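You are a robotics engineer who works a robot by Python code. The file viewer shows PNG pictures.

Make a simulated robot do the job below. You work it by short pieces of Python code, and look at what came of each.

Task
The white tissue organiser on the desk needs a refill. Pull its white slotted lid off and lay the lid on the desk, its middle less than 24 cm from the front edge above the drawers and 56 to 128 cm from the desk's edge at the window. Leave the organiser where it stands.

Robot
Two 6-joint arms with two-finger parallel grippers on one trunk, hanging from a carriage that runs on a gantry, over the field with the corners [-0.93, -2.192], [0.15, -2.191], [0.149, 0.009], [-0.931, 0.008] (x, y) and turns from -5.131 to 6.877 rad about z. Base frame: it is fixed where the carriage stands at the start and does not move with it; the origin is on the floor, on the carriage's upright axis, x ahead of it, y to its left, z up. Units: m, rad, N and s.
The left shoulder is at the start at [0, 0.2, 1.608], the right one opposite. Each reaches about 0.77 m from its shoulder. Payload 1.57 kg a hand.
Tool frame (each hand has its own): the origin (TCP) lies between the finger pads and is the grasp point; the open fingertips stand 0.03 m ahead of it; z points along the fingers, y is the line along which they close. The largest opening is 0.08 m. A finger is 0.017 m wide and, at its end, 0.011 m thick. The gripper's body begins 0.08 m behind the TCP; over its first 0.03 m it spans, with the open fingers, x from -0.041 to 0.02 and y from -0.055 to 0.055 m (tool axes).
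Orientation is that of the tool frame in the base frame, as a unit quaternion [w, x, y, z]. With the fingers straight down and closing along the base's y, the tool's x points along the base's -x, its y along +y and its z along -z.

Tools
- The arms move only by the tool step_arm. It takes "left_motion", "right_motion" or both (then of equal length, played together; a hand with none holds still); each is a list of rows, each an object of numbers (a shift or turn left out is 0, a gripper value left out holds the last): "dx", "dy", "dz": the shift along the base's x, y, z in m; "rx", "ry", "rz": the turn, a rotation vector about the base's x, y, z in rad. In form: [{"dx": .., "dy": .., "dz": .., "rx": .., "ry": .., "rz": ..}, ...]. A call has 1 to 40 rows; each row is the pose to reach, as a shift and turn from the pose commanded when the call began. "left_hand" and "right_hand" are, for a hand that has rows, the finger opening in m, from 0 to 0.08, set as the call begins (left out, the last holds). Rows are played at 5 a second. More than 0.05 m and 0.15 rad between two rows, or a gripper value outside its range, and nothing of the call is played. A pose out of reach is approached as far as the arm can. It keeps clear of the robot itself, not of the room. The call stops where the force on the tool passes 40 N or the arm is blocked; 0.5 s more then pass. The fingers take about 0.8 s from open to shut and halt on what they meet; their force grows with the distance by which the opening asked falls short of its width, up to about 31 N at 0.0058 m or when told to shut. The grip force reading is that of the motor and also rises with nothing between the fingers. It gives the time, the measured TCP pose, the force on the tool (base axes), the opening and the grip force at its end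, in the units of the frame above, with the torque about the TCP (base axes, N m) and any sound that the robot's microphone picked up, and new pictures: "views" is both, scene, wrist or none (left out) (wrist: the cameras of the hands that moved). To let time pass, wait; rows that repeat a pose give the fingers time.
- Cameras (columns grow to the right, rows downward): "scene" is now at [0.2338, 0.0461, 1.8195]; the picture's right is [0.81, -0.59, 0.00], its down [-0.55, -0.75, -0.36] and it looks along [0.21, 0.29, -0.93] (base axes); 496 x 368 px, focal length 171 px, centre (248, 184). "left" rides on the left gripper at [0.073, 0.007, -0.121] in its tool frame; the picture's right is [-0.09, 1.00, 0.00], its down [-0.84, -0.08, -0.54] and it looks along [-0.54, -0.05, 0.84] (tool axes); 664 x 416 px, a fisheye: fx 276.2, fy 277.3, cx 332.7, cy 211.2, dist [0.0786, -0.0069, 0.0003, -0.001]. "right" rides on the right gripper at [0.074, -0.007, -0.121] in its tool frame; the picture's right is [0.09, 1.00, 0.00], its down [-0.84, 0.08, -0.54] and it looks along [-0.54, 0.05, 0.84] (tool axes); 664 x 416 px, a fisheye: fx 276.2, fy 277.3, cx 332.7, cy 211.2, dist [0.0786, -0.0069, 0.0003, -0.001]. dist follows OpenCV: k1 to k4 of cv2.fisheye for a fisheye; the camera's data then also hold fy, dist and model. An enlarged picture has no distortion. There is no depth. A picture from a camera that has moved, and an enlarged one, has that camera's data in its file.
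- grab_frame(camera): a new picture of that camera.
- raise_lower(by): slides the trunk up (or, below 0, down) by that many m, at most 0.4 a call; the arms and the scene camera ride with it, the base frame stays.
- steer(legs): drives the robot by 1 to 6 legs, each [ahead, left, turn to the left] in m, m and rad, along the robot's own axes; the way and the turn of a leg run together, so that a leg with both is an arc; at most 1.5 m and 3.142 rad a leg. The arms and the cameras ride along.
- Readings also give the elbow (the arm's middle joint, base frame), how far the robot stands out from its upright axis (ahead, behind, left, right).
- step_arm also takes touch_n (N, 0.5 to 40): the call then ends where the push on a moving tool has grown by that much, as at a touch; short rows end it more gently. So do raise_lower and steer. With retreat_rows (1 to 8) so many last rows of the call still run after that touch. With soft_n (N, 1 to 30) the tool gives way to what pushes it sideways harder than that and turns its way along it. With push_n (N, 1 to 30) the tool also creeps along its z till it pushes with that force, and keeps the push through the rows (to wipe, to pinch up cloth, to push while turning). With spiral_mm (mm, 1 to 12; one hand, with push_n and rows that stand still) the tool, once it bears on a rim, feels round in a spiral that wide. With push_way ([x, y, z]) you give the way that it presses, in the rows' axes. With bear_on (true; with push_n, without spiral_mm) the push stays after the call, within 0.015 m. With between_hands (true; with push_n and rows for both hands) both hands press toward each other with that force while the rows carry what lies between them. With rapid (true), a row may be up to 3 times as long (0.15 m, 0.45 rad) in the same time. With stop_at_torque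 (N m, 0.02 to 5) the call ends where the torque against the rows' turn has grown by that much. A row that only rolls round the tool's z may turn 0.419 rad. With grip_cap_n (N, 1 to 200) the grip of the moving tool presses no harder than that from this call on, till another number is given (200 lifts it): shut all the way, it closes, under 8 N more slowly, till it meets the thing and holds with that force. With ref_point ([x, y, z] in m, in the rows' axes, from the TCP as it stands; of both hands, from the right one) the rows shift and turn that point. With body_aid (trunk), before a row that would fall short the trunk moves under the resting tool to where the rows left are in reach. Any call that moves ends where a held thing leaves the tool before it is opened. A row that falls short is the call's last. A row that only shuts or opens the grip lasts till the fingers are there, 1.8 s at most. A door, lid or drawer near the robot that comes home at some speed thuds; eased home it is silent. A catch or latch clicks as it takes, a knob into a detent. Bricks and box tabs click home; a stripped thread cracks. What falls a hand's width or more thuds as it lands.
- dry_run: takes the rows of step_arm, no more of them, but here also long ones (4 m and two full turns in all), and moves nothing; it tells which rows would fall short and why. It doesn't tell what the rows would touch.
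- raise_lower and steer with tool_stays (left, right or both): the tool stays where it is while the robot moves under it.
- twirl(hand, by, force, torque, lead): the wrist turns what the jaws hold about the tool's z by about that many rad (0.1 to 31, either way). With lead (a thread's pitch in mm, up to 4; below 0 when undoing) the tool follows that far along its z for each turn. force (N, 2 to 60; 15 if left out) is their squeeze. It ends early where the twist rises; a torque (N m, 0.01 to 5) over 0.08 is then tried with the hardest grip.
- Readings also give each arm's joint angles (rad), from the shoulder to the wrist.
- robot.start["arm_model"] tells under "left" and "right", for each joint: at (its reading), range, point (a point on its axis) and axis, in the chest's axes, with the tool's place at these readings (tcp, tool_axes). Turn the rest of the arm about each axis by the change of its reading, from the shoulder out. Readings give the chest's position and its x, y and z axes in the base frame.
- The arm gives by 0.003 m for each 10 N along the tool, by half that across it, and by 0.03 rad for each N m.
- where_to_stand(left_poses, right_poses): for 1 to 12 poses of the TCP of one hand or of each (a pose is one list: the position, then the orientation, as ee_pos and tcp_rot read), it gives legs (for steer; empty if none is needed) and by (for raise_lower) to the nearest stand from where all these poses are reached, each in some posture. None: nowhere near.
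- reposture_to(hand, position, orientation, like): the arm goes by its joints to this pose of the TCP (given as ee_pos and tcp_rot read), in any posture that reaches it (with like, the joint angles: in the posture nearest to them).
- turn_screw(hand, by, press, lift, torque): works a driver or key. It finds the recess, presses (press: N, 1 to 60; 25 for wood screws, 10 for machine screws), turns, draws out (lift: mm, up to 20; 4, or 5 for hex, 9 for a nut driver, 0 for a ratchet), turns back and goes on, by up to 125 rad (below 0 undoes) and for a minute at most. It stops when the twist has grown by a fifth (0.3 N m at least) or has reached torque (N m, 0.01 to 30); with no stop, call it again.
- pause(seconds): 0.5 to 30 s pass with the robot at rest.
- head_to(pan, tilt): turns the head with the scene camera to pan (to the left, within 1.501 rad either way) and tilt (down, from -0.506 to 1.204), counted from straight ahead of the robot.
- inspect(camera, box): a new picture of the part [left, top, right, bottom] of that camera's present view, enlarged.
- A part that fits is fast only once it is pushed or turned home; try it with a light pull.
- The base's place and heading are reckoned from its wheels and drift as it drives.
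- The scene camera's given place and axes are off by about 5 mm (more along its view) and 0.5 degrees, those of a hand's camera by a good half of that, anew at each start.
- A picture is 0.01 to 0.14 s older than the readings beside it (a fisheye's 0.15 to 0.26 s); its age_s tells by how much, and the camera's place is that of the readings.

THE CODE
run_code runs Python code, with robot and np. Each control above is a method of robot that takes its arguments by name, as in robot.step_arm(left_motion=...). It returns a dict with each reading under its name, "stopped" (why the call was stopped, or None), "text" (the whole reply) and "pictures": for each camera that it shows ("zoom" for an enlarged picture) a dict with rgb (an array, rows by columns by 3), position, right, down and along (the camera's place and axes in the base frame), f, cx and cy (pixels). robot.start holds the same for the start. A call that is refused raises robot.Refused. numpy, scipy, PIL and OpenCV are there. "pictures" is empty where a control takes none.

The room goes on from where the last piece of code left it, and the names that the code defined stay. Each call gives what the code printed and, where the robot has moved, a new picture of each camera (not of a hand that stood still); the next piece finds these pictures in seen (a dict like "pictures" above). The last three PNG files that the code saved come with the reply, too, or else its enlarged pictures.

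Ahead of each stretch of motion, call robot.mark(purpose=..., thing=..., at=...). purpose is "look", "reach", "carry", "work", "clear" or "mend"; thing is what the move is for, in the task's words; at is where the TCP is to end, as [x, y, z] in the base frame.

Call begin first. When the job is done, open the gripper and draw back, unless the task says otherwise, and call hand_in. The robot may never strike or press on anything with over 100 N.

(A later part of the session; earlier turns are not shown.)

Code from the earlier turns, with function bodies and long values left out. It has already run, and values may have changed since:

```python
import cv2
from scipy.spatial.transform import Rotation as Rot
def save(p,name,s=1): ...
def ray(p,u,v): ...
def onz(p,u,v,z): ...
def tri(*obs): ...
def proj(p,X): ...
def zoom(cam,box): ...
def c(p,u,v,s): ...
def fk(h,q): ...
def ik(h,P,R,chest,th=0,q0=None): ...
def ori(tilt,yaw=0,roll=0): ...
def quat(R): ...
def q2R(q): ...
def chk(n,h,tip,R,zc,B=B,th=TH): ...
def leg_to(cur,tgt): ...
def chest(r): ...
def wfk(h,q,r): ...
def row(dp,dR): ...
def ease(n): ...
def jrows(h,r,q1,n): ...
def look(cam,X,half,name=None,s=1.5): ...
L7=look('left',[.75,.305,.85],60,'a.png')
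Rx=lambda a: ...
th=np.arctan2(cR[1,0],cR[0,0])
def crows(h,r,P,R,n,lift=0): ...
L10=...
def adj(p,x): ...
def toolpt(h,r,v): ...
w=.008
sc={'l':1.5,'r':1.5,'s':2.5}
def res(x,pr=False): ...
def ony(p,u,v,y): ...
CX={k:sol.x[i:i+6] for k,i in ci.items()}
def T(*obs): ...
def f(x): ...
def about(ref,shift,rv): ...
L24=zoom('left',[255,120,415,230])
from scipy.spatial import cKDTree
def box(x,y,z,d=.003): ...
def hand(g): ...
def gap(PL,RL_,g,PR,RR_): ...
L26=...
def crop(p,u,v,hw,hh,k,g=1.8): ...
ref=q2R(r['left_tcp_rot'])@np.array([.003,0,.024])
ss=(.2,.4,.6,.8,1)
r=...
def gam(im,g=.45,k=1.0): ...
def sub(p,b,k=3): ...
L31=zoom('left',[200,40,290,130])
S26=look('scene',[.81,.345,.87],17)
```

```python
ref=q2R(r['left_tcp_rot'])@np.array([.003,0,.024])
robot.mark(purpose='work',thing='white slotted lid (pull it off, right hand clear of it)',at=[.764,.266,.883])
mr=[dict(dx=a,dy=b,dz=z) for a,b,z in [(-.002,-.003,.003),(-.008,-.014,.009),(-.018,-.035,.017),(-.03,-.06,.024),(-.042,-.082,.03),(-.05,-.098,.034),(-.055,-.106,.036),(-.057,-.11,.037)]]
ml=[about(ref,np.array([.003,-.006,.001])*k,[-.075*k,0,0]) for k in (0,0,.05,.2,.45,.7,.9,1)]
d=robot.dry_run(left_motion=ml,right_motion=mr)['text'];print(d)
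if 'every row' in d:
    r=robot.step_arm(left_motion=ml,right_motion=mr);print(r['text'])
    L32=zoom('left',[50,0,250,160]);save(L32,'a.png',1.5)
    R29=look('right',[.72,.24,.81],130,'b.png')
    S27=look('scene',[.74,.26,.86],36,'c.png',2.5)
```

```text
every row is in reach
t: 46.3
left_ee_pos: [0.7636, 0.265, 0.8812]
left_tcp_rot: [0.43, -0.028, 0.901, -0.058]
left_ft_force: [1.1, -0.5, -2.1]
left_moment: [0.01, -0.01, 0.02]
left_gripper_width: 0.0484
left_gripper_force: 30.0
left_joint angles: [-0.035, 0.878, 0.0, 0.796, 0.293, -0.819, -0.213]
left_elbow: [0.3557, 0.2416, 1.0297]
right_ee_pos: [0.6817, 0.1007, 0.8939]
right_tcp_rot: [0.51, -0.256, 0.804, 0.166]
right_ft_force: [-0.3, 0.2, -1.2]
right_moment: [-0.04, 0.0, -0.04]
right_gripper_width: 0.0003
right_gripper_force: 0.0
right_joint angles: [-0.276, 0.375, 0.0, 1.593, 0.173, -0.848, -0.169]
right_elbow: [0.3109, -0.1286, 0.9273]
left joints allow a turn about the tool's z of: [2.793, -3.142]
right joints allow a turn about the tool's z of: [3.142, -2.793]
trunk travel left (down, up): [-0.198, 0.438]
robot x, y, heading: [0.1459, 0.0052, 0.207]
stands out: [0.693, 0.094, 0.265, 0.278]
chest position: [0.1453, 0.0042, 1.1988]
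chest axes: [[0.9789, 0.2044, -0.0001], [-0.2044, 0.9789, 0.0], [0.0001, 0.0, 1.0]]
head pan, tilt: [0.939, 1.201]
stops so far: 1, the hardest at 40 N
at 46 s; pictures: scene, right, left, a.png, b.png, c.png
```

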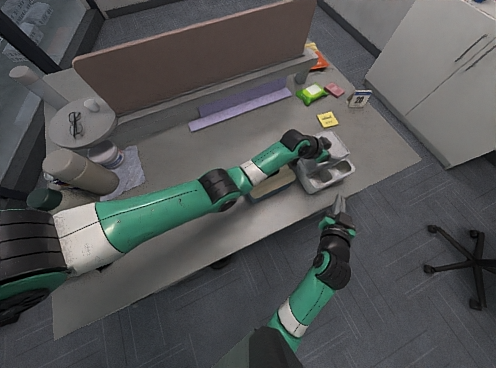

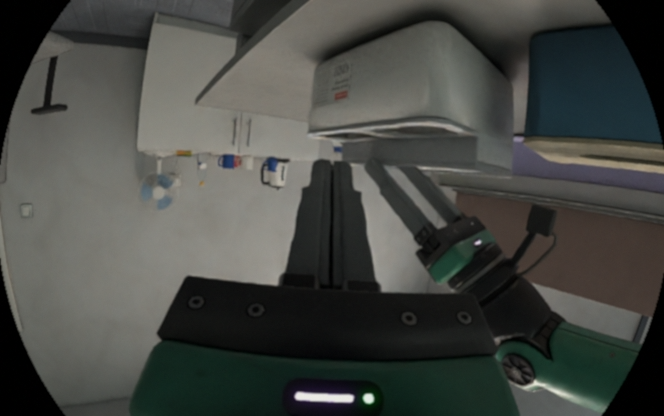

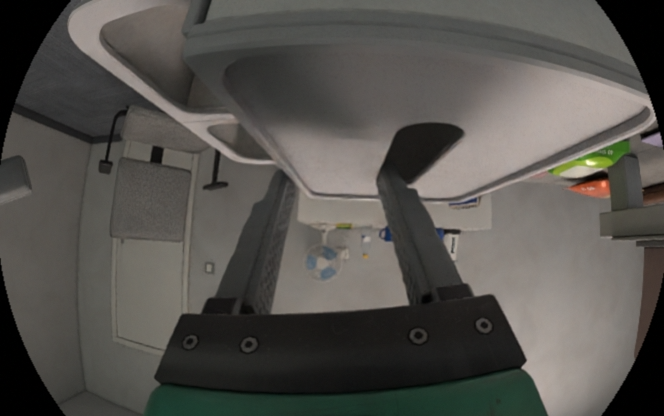

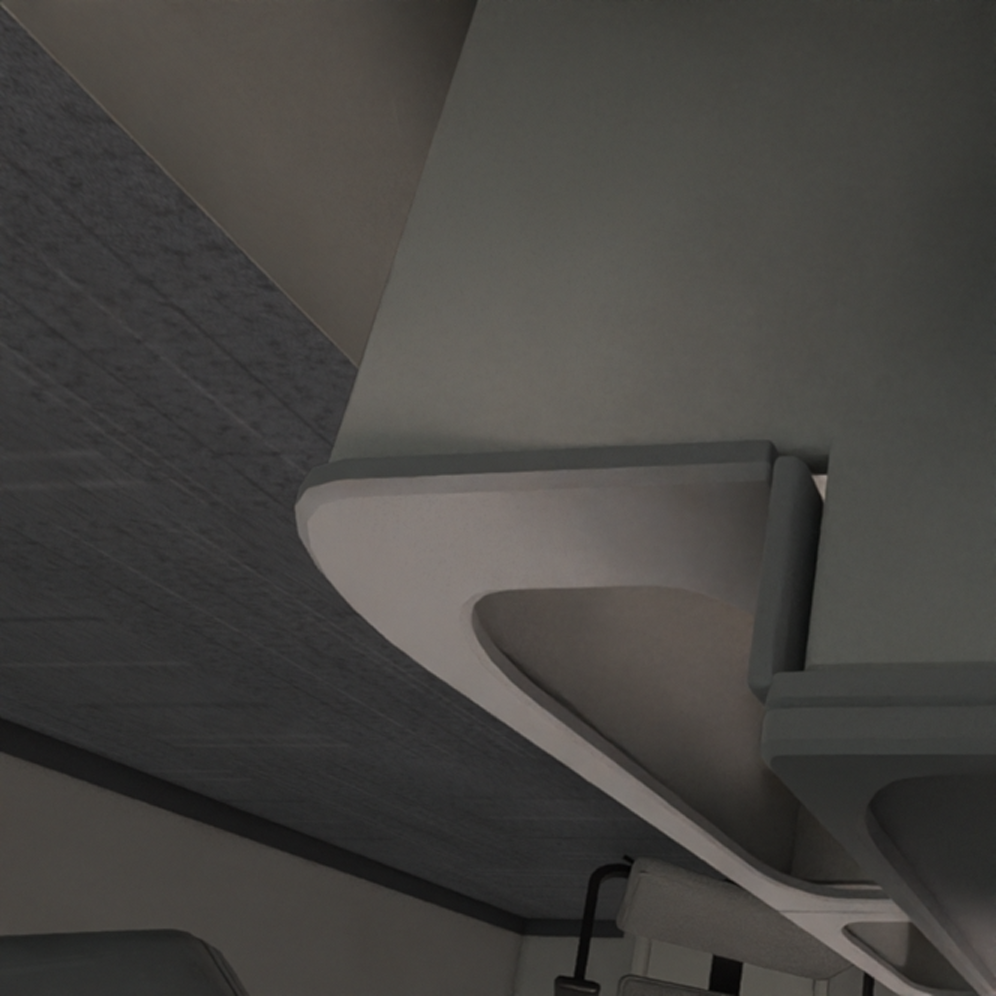

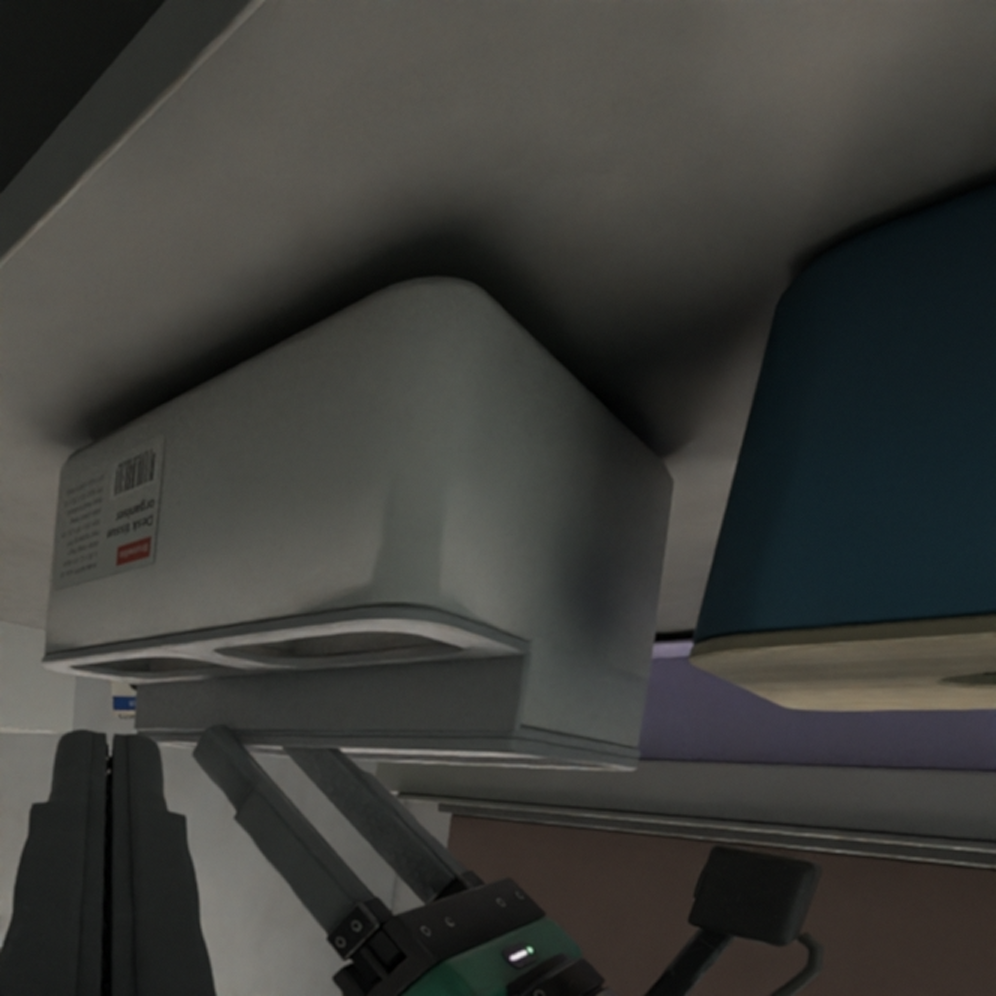

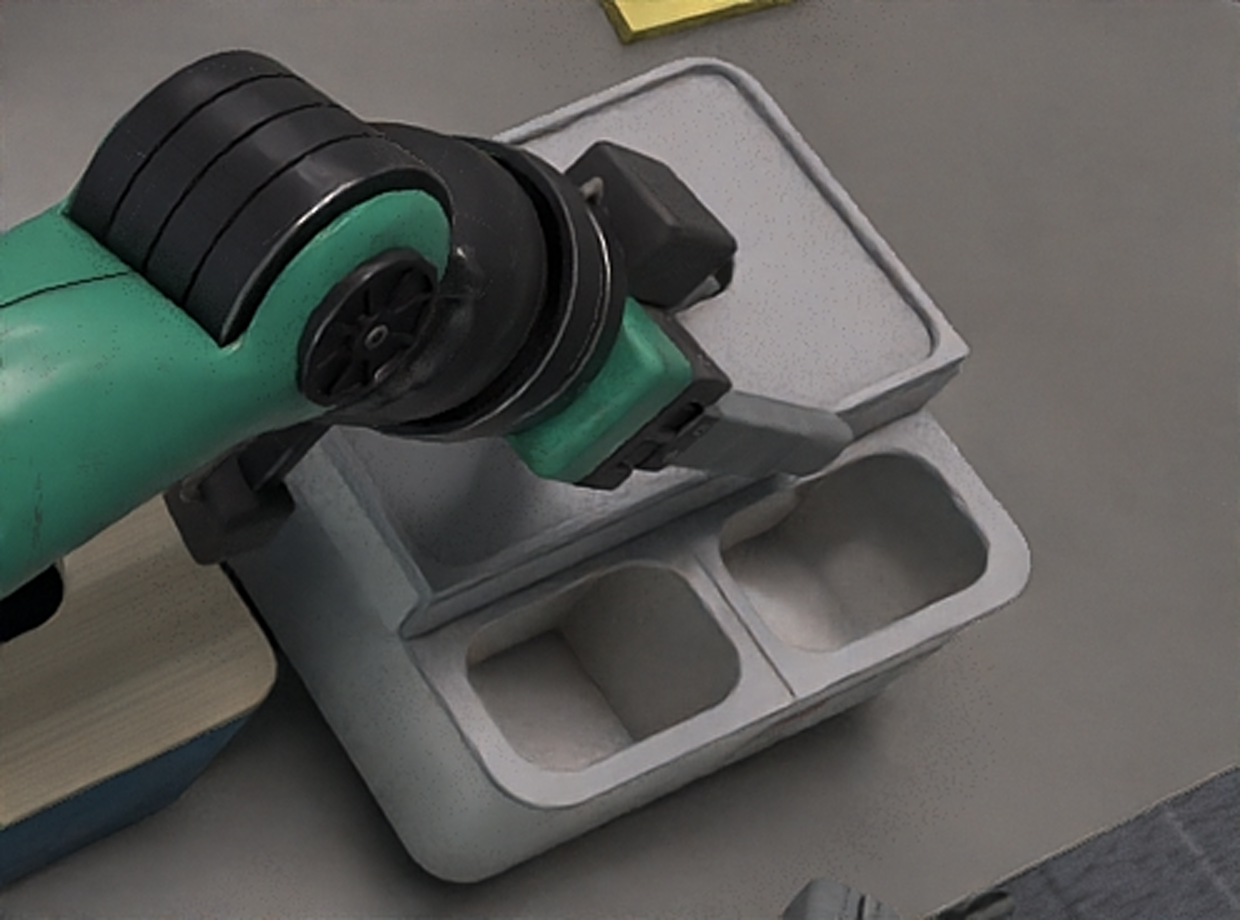

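```python
fn,_=T(('r',R29,522,757),('s',S27,430,597));bn,_=T(('r',R29,527,654),('s',S27,401,640));ff,_=T(('r',R29,134,741),('s',S27,971,353));dfp,_=T(('r',R29,172,650),('s',S27,796,697))
print(fn,bn,ff,dfp,_)
A=adj(S27,CX['s']);zd=(bn[2]+dfp[2])/2
print('hole front edge',[onz(*c(A,u,v,2.5),zd-.0007) for u,v in [(578,770),(650,741),(718,711)]])
print('deck front edge',[onz(*c(A,u,v,2.5),zd-.0007) for u,v in [(570,806),(680,755),(1010,592)]])
print('hole near/back/far',[onz(*c(A,u,v,2.5),zd-.0007) for u,v in [(470,690),(505,750),(560,598),(715,625)]])
o,d=ray(*c(A,560,632,2.5));print('floor corner',o+d*(dfp[0]-.003-o[0])/d[0])
A=adj(R29,CX['r']);print('bottom front edge',[ony(*c(A,u,v,1.5),dfp[1]+.003) for u,v in [(90,440),(370,296)]])
R30=zoom('right',[295,105,345,150]);save(gam(R30['rgb'],.8,1.6)[::-1,::-1],'a.png',1.4)
R31=zoom('right',[400,100,490,160]);save(gam(R31['rgb'],.8,1.6)[::-1,::-1],'b.png',1.4)
S28=look('scene',[.71,.2,.84],16,'c.png',2.5)
```

```text
[0.6611 0.2392 0.8694] [0.6634 0.2389 0.8393] [0.8439 0.2408 0.8674] [0.7529 0.1779 0.8413] [0.0010188376791367886, 0.001018837679136973]
hole front edge [array([0.687 , 0.1845, 0.8396]), array([0.7101, 0.1834, 0.8396]), array([0.7325, 0.1831, 0.8396])]
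deck front edge [array([0.6791, 0.1764, 0.8396]), array([0.7153, 0.1764, 0.8396]), array([0.8298, 0.1791, 0.8396])]
hole near/back/far [array([0.6726, 0.2176, 0.8396]), array([0.6717, 0.198 , 0.8396]), array([0.7114, 0.2312, 0.8396]), array([0.7469, 0.2056, 0.8396])]
floor corner [0.7499 0.2387 0.7648]
bottom front edge [array([0.8136, 0.1809, 0.7557]), array([0.6901, 0.1809, 0.7567])]
at 46 s; pictures: a.png, b.png, c.png
```

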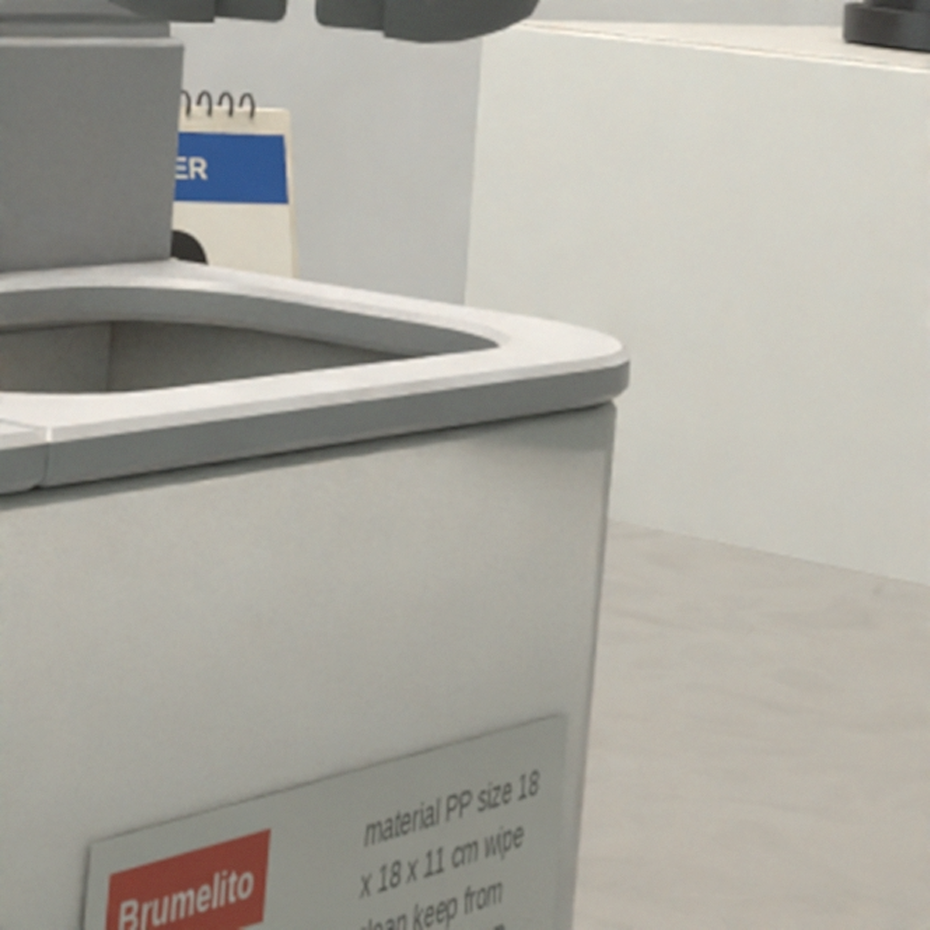

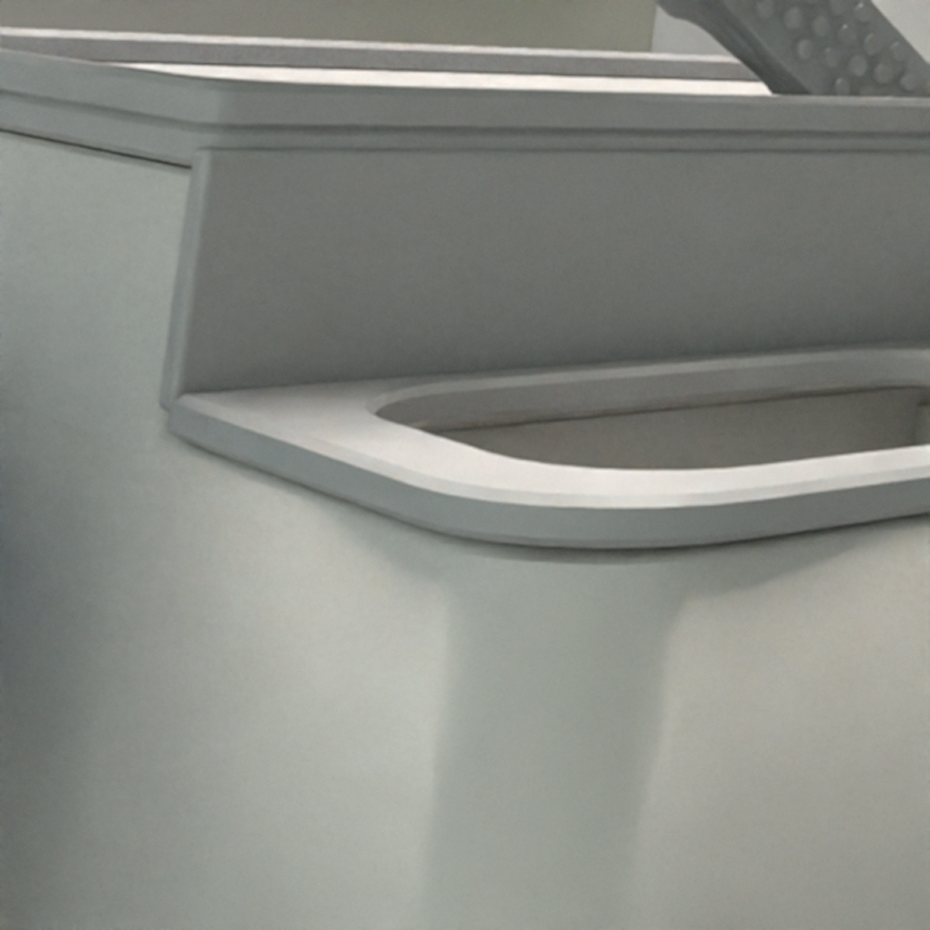

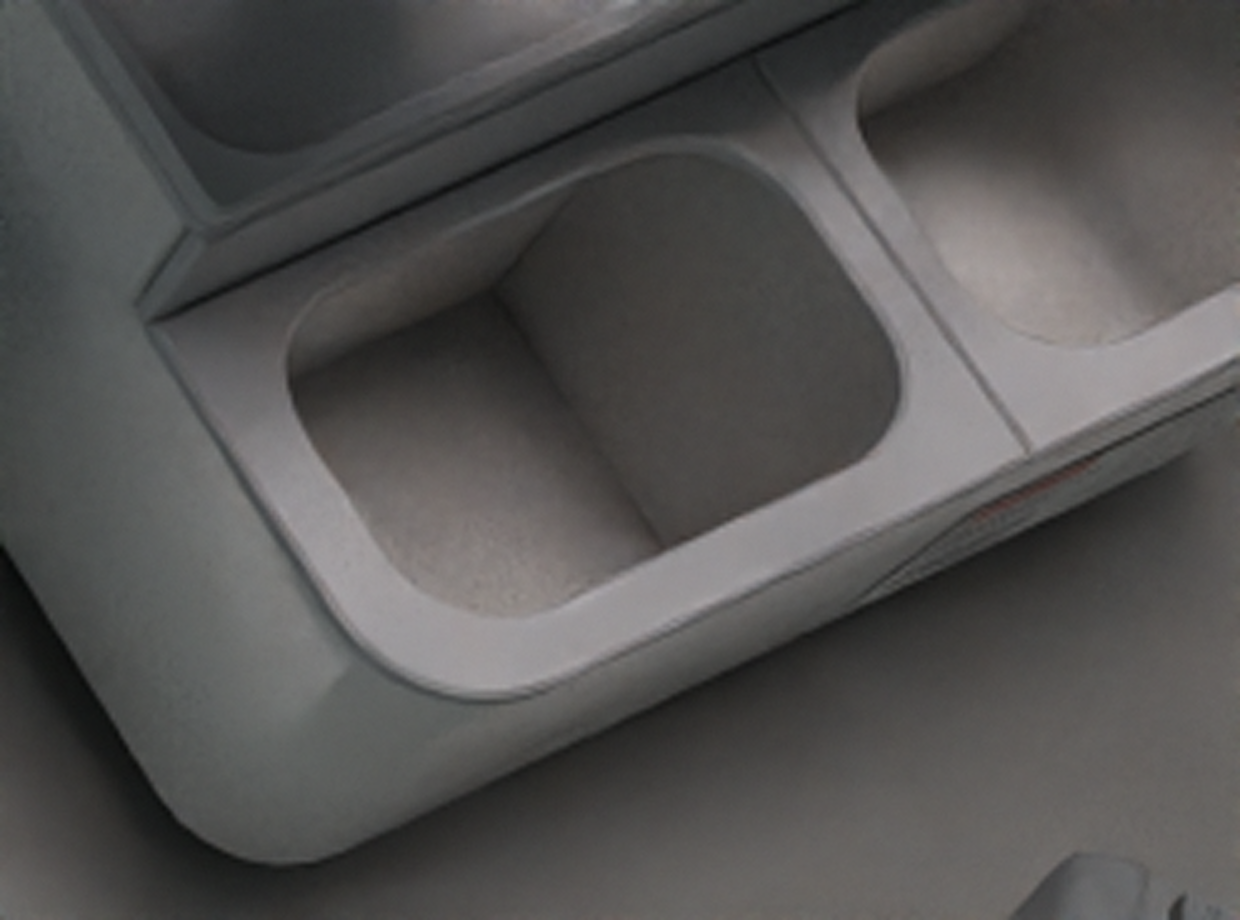

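```python
RA=Rot.from_euler('z',.009).as_matrix()@Rx(.19)@ori(.97)
PA=np.array([.718,.1772,.826])-RA@[w,-.005,.03];PH=PA+[-.003,-.001,.027]
PLc=np.array(r['left_ee_pos']);RLc=q2R(r['left_tcp_rot'])
for P,Rr in ((PH,RA),(PA,RA),(PA+[0,-.008,-.003],Rx(.15)@RA)):
    print(P,*ik('right',P,Rr,chest(r)[0],th,r['right_joint angles']),[round(float(cKDTree(a).query(b)[0].min()),4) for a,b in [(np.vstack(hand(.034))@Rr.T+P,np.vstack(hand(.049))@RLc.T+PLc)]])
mr=crows('right',r,PH,RA,9,lift=.003)
d=robot.dry_run(right_motion=mr)['text'];print(d)
```

```text
[0.6948 0.1765 0.8771] [-0.6067  0.7642  0.      0.9372 -0.6869 -0.9599  1.0854] 0.001520584481800034 [0.0176]
[0.6978 0.1775 0.8501] [-0.6043  0.7881  0.      0.7804 -0.7523 -0.8607  1.1932] 1.236047601016254e-14 [0.025]
[0.6978 0.1695 0.8471] [-0.5643  0.6869  0.      0.9447 -0.6455 -0.8036  1.193 ] 2.8479089067737803e-11 [0.0393]
every row is in reach
at 46 s; pictures: scene
```

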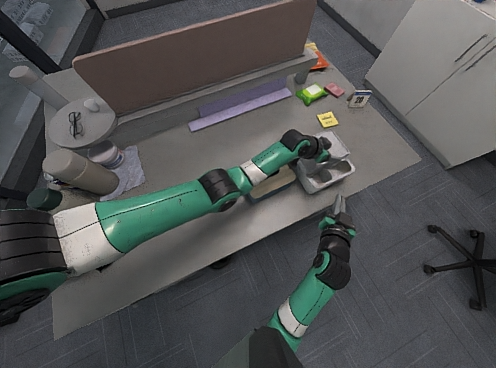

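```python
RA=Rot.from_euler('z',.009).as_matrix()@Rx(.19)@ori(1.02)
PA=np.array([.719,.1772,.826])-RA@[w,-.005,.03];PH=PA+[-.003,-.001,.023]
print(ik('right',PH,RA,chest(r)[0],th,r['right_joint angles']))
mr=crows('right',r,PH,RA,9,lift=.002)
d=robot.dry_run(right_motion=mr)['text'];print(d)
if 'every row' in d:
    robot.mark(purpose='reach',thing='tissue organiser (its front wall, under the lid)',at=[float(a) for a in PA])
    r=robot.step_arm(right_motion=mr,right_hand=.032);print(r['text'])
    print(Rot.from_matrix(q2R(r['right_tcp_rot'])@RA.T).as_rotvec(),np.array(r['right_ee_pos'])-PH)
    R32=look('right',[.71,.195,.84],125,'a.png')
    L33=look('left',[.71,.195,.85],80,'b.png')
    S29=look('scene',[.72,.22,.85],30,'c.png',2.5)
```

```text
(array([-0.6201,  0.7479,  0.    ,  0.9144, -0.7693, -0.9203,  1.1621]), 5.625274078976646e-10)
every row is in reach
t: 48.6
left_ee_pos: [0.7636, 0.2648, 0.8825]
left_tcp_rot: [0.429, -0.03, 0.901, -0.061]
left_ft_force: [0.9, 0.3, -3.6]
left_moment: [0.0, 0.0, 0.02]
left_gripper_width: 0.0484
left_gripper_force: 30.4
left_joint angles: [-0.035, 0.878, 0.0, 0.799, 0.298, -0.822, -0.211]
left_elbow: [0.3547, 0.2446, 1.0328]
right_ee_pos: [0.6943, 0.1772, 0.8721]
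right_tcp_rot: [0.487, 0.041, 0.868, 0.086]
right_ft_force: [0.2, 0.3, 0.2]
right_moment: [0.0, -0.01, 0.02]
right_gripper_width: 0.0319
right_gripper_force: 0.0
right_joint angles: [-0.62, 0.744, 0.0, 0.92, -0.771, -0.918, 1.162]
right_elbow: [0.3426, -0.0215, 0.9971]
right joints allow a turn about the tool's z of: [1.745, -4.189]
trunk travel left (down, up): [-0.198, 0.438]
robot x, y, heading: [0.1459, 0.0052, 0.207]
stands out: [0.693, 0.094, 0.265, 0.288]
chest position: [0.1452, 0.004, 1.1988]
chest axes: [[0.9789, 0.2044, -0.0002], [-0.2044, 0.9789, -0.0001], [0.0002, 0.0001, 1.0]]
head pan, tilt: [0.939, 1.201]
stops so far: 1, the hardest at 40 N
[ 0.0005 -0.0037  0.0031] [-0.0003  0.0005  0.    ]
at 49 s; pictures: scene, right, a.png, b.png, c.png
```

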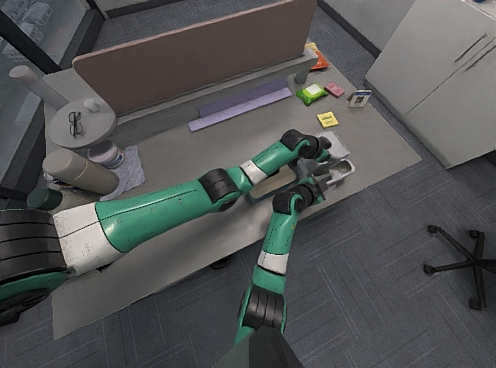

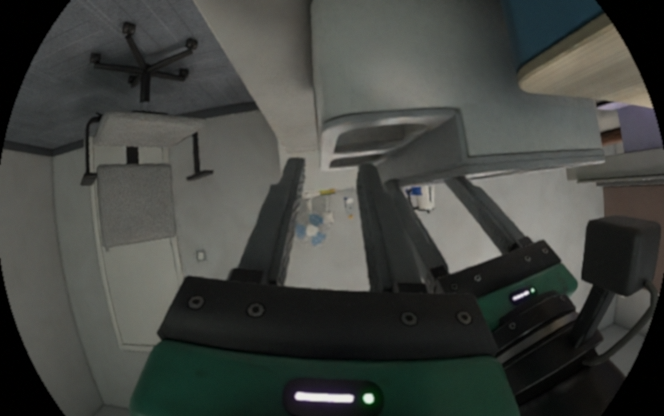

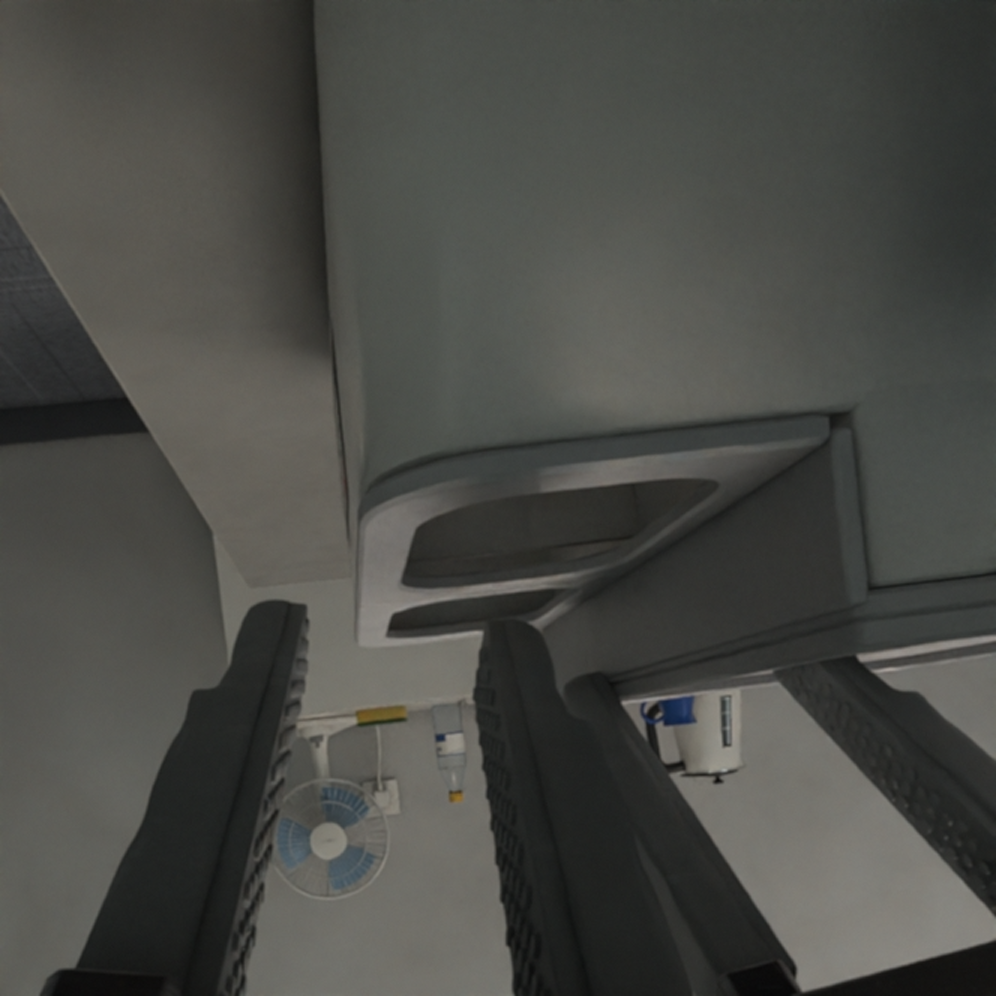

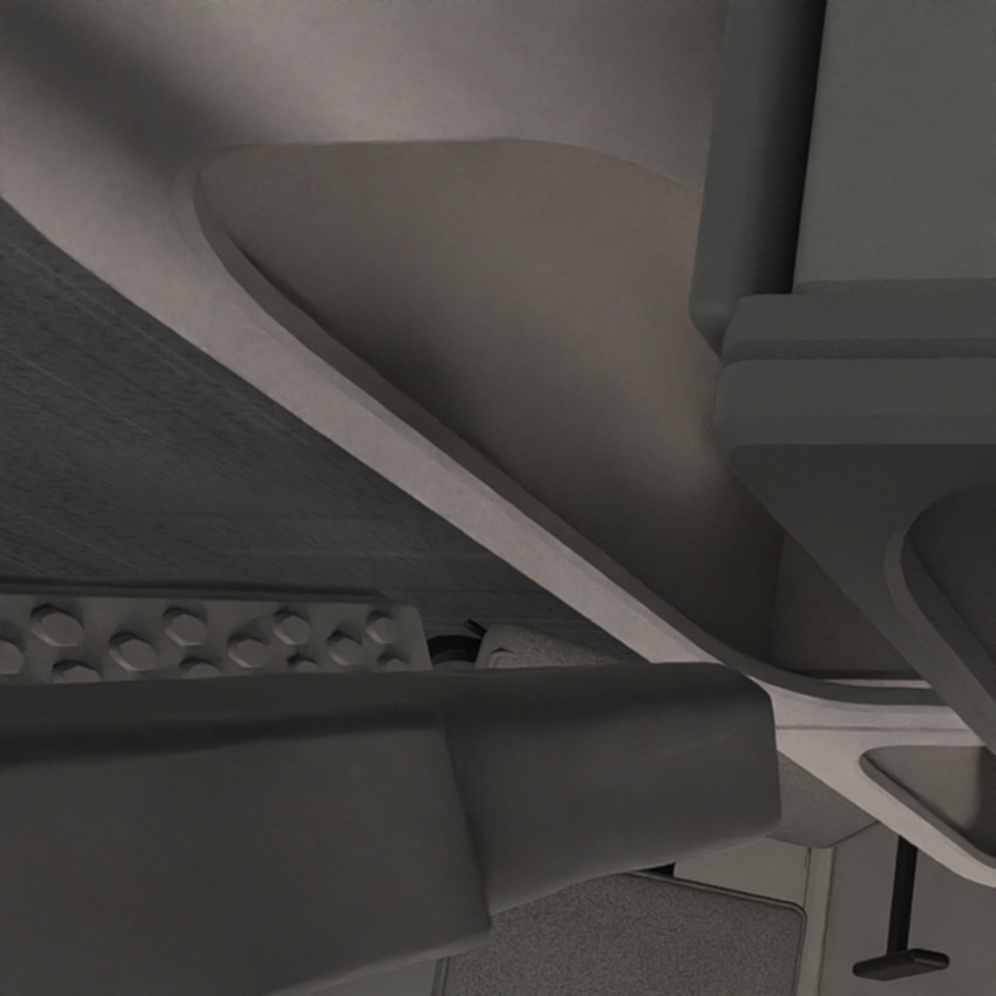

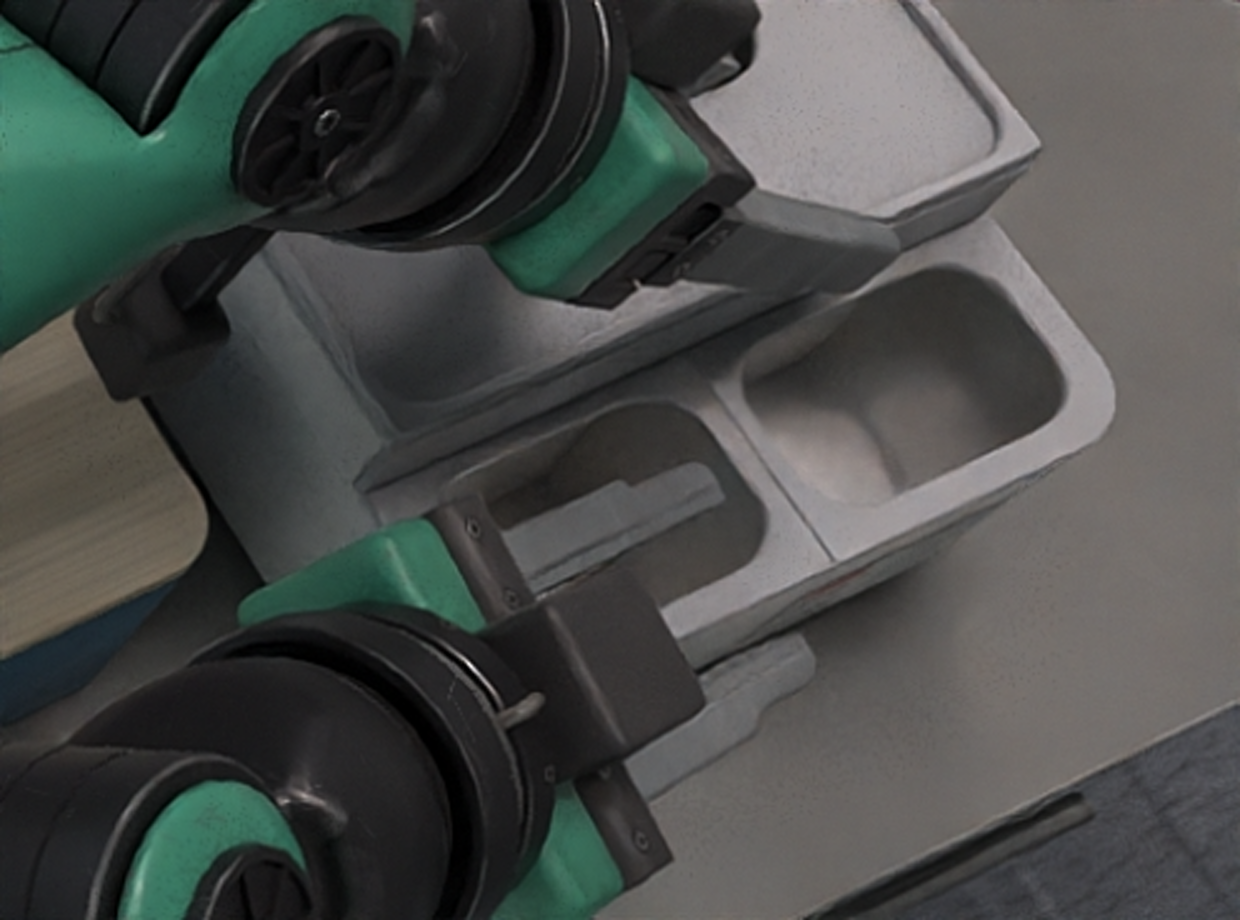

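```python
bn,e1=T(('r',R32,826,441),('s',S29,361,495));df2,e2=T(('l',L33,800,729),('s',S29,816,540));print(bn,e1)
def line_tri(obsA,obsB):
    ns=[]
    for cam,p,uvs in (obsA,obsB):
        A=adj(p,CX[cam]);(o,d1),(o,d2)=[ray(*c(A,u,v,sc[cam])) for u,v in uvs];n=np.cross(d1,d2);n/=np.linalg.norm(n);ns.append((n,n@o))
    return [np.linalg.solve(np.array([ns[0][0],ns[1][0],[1,0,0]]),[ns[0][1],ns[1][1],x]) for x in (.69,.72,.75)]
E=line_tri(('r',R32,[(358,525),(358,640)]),('l',L33,[(60,243),(640,659)]));print('front edge',E)
I=line_tri(('r',R32,[(415,535),(402,578)]),('l',L33,[(300,340),(720,650)]));print('inner edge',I)
A=adj(R32,CX['r'])
for v in ([w,-.016,.03],[w,.016,.03]): print((proj(A,toolpt('right',r,v))+.5)*1.5-.5)
```

```text
[0.6629 0.2366 0.8408] [0.0008376065178993, 0.0008376065178992969]
front edge [array([0.69  , 0.174 , 0.8405]), array([0.72  , 0.1742, 0.8414]), array([0.75  , 0.1743, 0.8422])]
inner edge [array([0.69  , 0.1835, 0.8405]), array([0.72  , 0.1838, 0.8397]), array([0.75  , 0.1841, 0.839 ])]
[318.0762 606.6896]
[488.0011 621.1115]
at 49 s; pictures: none, as the robot has not moved
```

```python
RA=Rot.from_euler('z',.006).as_matrix()@Rx(.145)@ori(1.02)
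PA=np.array([.719,.1765,.8265])-RA@[w,-.005,.03]
robot.mark(purpose='reach',thing='tissue organiser (its front wall, under the lid)',at=[float(a) for a in PA])
r=robot.step_arm(right_motion=crows('right',r,PA,RA,5),touch_n=4);print(r['text'])
print(np.array(r['right_ee_pos'])-PA)
if not r['stopped']:
    e=PA-np.array(r['right_ee_pos'])
    r=robot.step_arm(right_motion=[row(e*.6,np.eye(3))],right_hand=0.0);print(r['text'])
R33=look('right',[.715,.185,.838],70,'a.png')
R34=look('right',[.68,.22,.83],150,'b.png')
S30=look('scene',[.72,.22,.85],30,'c.png',2.5)
```

```text
t: 50.2
left_ee_pos: [0.7642, 0.2657, 0.8817]
left_tcp_rot: [0.429, -0.03, 0.901, -0.061]
left_ft_force: [-0.1, 0.2, -2.2]
left_moment: [-0.03, -0.01, 0.02]
left_gripper_width: 0.0484
left_gripper_force: 30.2
left_joint angles: [-0.033, 0.878, 0.0, 0.798, 0.3, -0.82, -0.213]
left_elbow: [0.3547, 0.2446, 1.0328]
right_ee_pos: [0.6965, 0.1791, 0.8511]
right_tcp_rot: [0.486, 0.033, 0.871, 0.065]
right_ft_force: [-0.3, 0.1, 0.0]
right_moment: [0.04, 0.02, -0.03]
right_gripper_width: 0.0319
right_gripper_force: 0.1
right_joint angles: [-0.625, 0.812, 0.0, 0.702, -0.871, -0.848, 1.279]
right_elbow: [0.3495, -0.0107, 1.0138]
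right joints allow a turn about the tool's z of: [1.745, -4.189]
trunk travel left (down, up): [-0.198, 0.438]
robot x, y, heading: [0.1459, 0.0052, 0.207]
stands out: [0.693, 0.094, 0.265, 0.288]
chest position: [0.1452, 0.0041, 1.1988]
chest axes: [[0.9789, 0.2044, -0.0002], [-0.2044, 0.9789, 0.0], [0.0002, 0.0001, 1.0]]
head pan, tilt: [0.939, 1.201]
stops so far: 1, the hardest at 40 N
[-0.0011  0.001   0.0016]
t: 51.1
left_ee_pos: [0.7642, 0.2656, 0.882]
left_tcp_rot: [0.428, -0.029, 0.901, -0.058]
left_ft_force: [-1.1, -0.5, -2.2]
left_moment: [0.18, -0.02, 0.04]
left_gripper_width: 0.0484
left_gripper_force: 30.2
left_joint angles: [-0.035, 0.878, 0.0, 0.801, 0.291, -0.824, -0.208]
left_elbow: [0.3557, 0.2433, 1.0315]
right_ee_pos: [0.6984, 0.1782, 0.8486]
right_tcp_rot: [0.485, 0.033, 0.872, 0.06]
right_ft_force: [1.0, 0.4, -0.9]
right_moment: [-0.3, 0.06, -0.11]
right_gripper_width: 0.0088
right_gripper_force: 30.9
right_joint angles: [-0.625, 0.819, 0.0, 0.684, -0.878, -0.848, 1.283]
right_elbow: [0.3484, -0.0119, 1.0172]
right joints allow a turn about the tool's z of: [1.745, -4.189]
trunk travel left (down, up): [-0.198, 0.438]
robot x, y, heading: [0.1459, 0.0052, 0.207]
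stands out: [0.693, 0.094, 0.265, 0.288]
chest position: [0.1452, 0.0041, 1.1988]
chest axes: [[0.9789, 0.2044, -0.0002], [-0.2044, 0.9789, 0.0], [0.0002, 0.0001, 1.0]]
head pan, tilt: [0.939, 1.201]
stops so far: 1, the hardest at 40 N
at 51 s; pictures: scene, right, a.png, b.png, c.png
```

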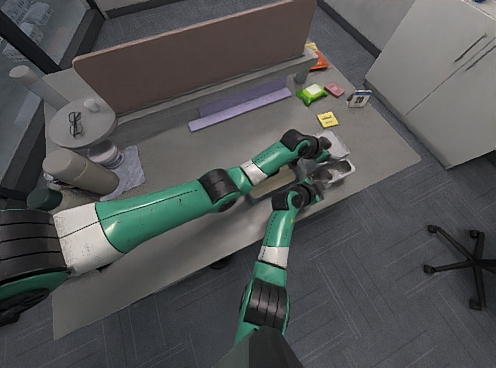

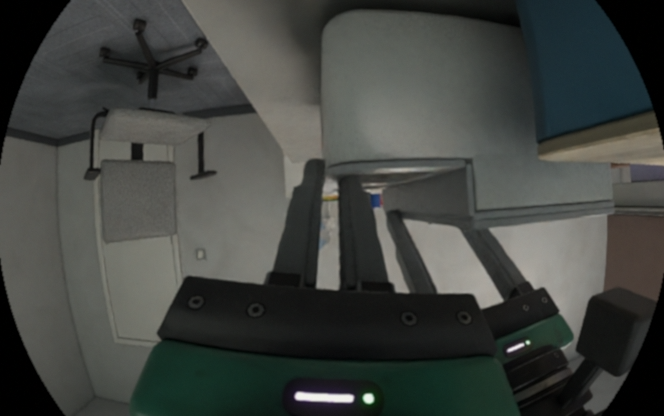

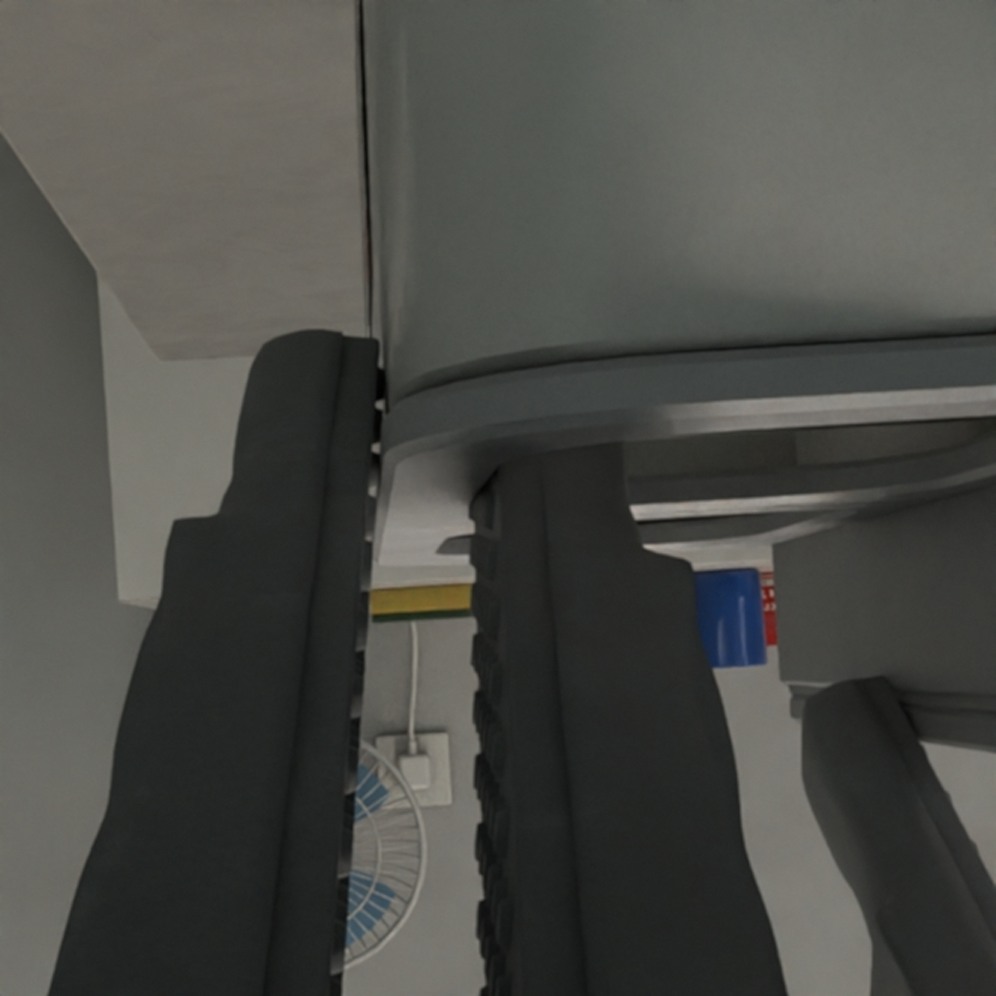

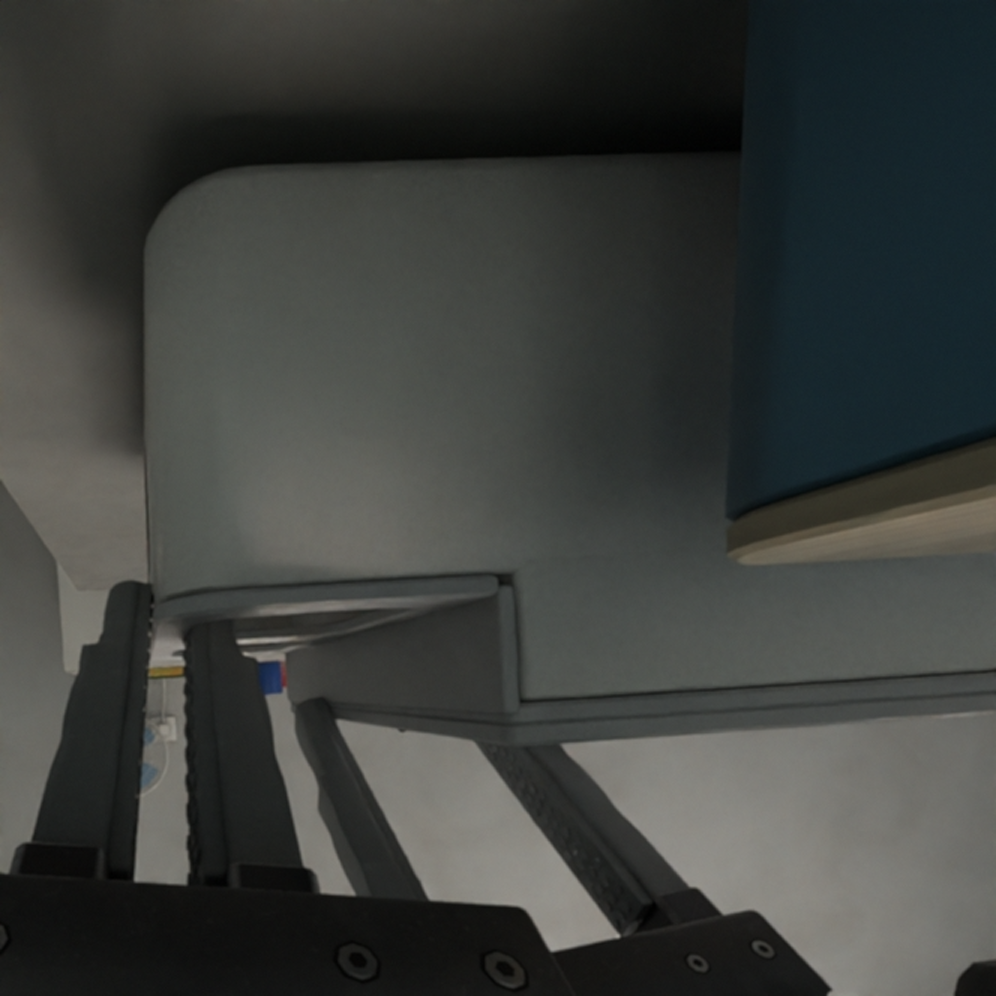

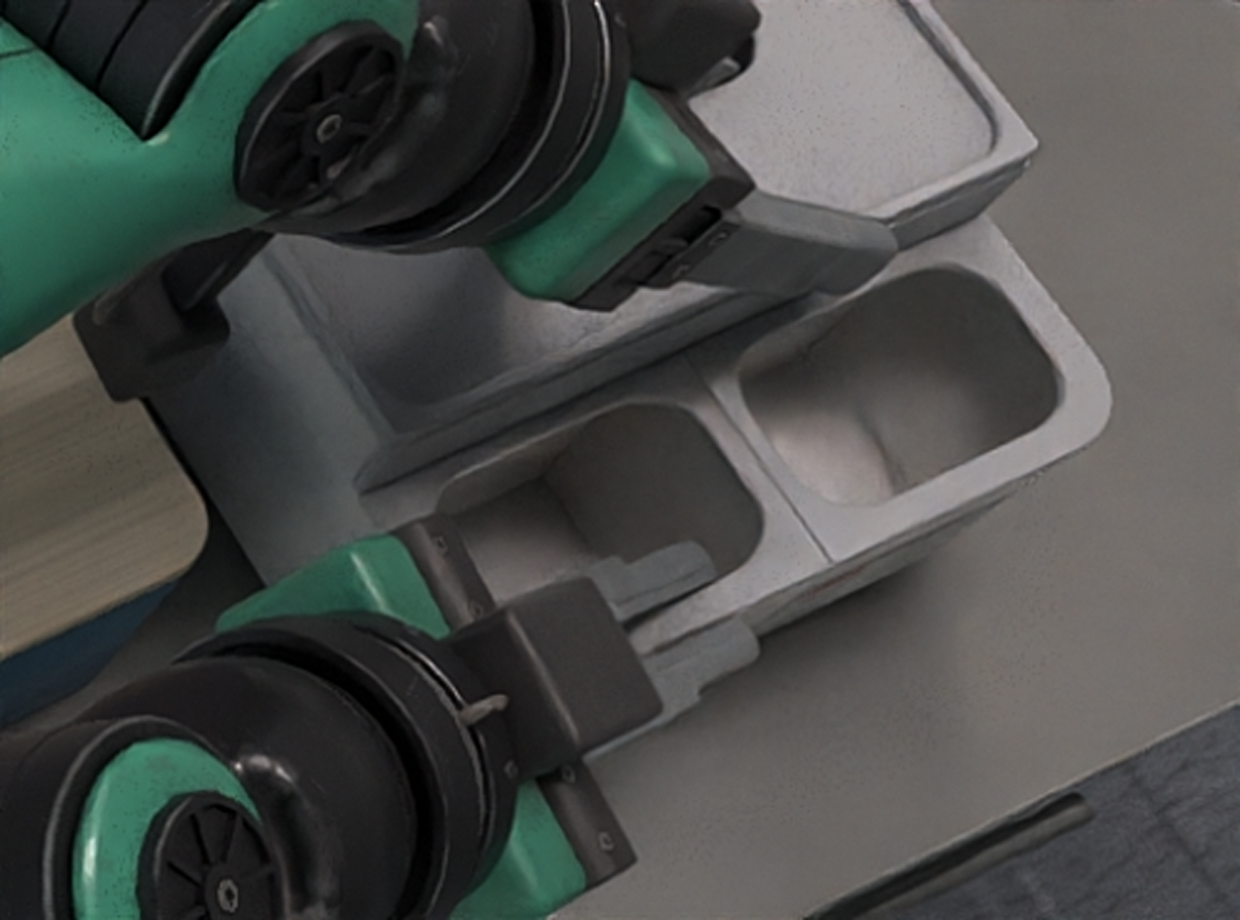

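```python
refR=np.array([.0176,.0013,-.0156]);refL=q2R(r['left_tcp_rot'])@np.array([.003,0,.024])
robot.mark(purpose='work',thing='tissue organiser (push it down out of the lid)',at=[.698,.173,.846])
ss=(.25,.5,.75,1)
mr=[about(refR,np.array([0,-.0035,-.003])*min(1,k*1.4),[.15*k,0,0]) for k in ss];ml=[about(refL,[0,.001*k,0],[-.012*k,0,0]) for k in ss]
r=robot.step_arm(right_motion=mr,left_motion=ml);print(r['text'])
R35=look('right',[.715,.185,.838],70,'a.png')
R36=look('right',[.68,.22,.83],150,'b.png')
S31=look('scene',[.72,.22,.85],30,'c.png',2.5)
```

```text
t: 52.5
left_ee_pos: [0.7632, 0.2653, 0.8805]
left_tcp_rot: [0.427, -0.034, 0.901, -0.063]
left_ft_force: [-1.8, -7.1, -2.8]
left_moment: [0.09, -0.05, 0.18]
left_gripper_width: 0.0484
left_gripper_force: 29.8
left_joint angles: [-0.035, 0.88, 0.0, 0.794, 0.3, -0.82, -0.201]
left_elbow: [0.3557, 0.2433, 1.0315]
right_ee_pos: [0.6975, 0.1748, 0.8473]
right_tcp_rot: [0.484, 0.066, 0.863, 0.129]
right_ft_force: [1.8, 6.9, 1.4]
right_moment: [-0.11, -0.07, 0.04]
right_gripper_width: 0.0087
right_gripper_force: 30.7
right_joint angles: [-0.592, 0.716, 0.0, 0.857, -0.784, -0.784, 1.29]
right_elbow: [0.3452, -0.029, 0.9893]
left joints allow a turn about the tool's z of: [2.793, -3.142]
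right joints allow a turn about the tool's z of: [1.571, -4.189]
trunk travel left (down, up): [-0.198, 0.438]
robot x, y, heading: [0.1459, 0.0052, 0.207]
stands out: [0.692, 0.094, 0.265, 0.287]
chest position: [0.1451, 0.0057, 1.1984]
chest axes: [[0.9789, 0.2044, 0.0], [-0.2044, 0.9789, 0.0], [0.0, 0.0, 1.0]]
head pan, tilt: [0.939, 1.201]
heard: pop
stops so far: 1, the hardest at 40 N
at 52 s; pictures: scene, right, a.png, b.png, c.png
```

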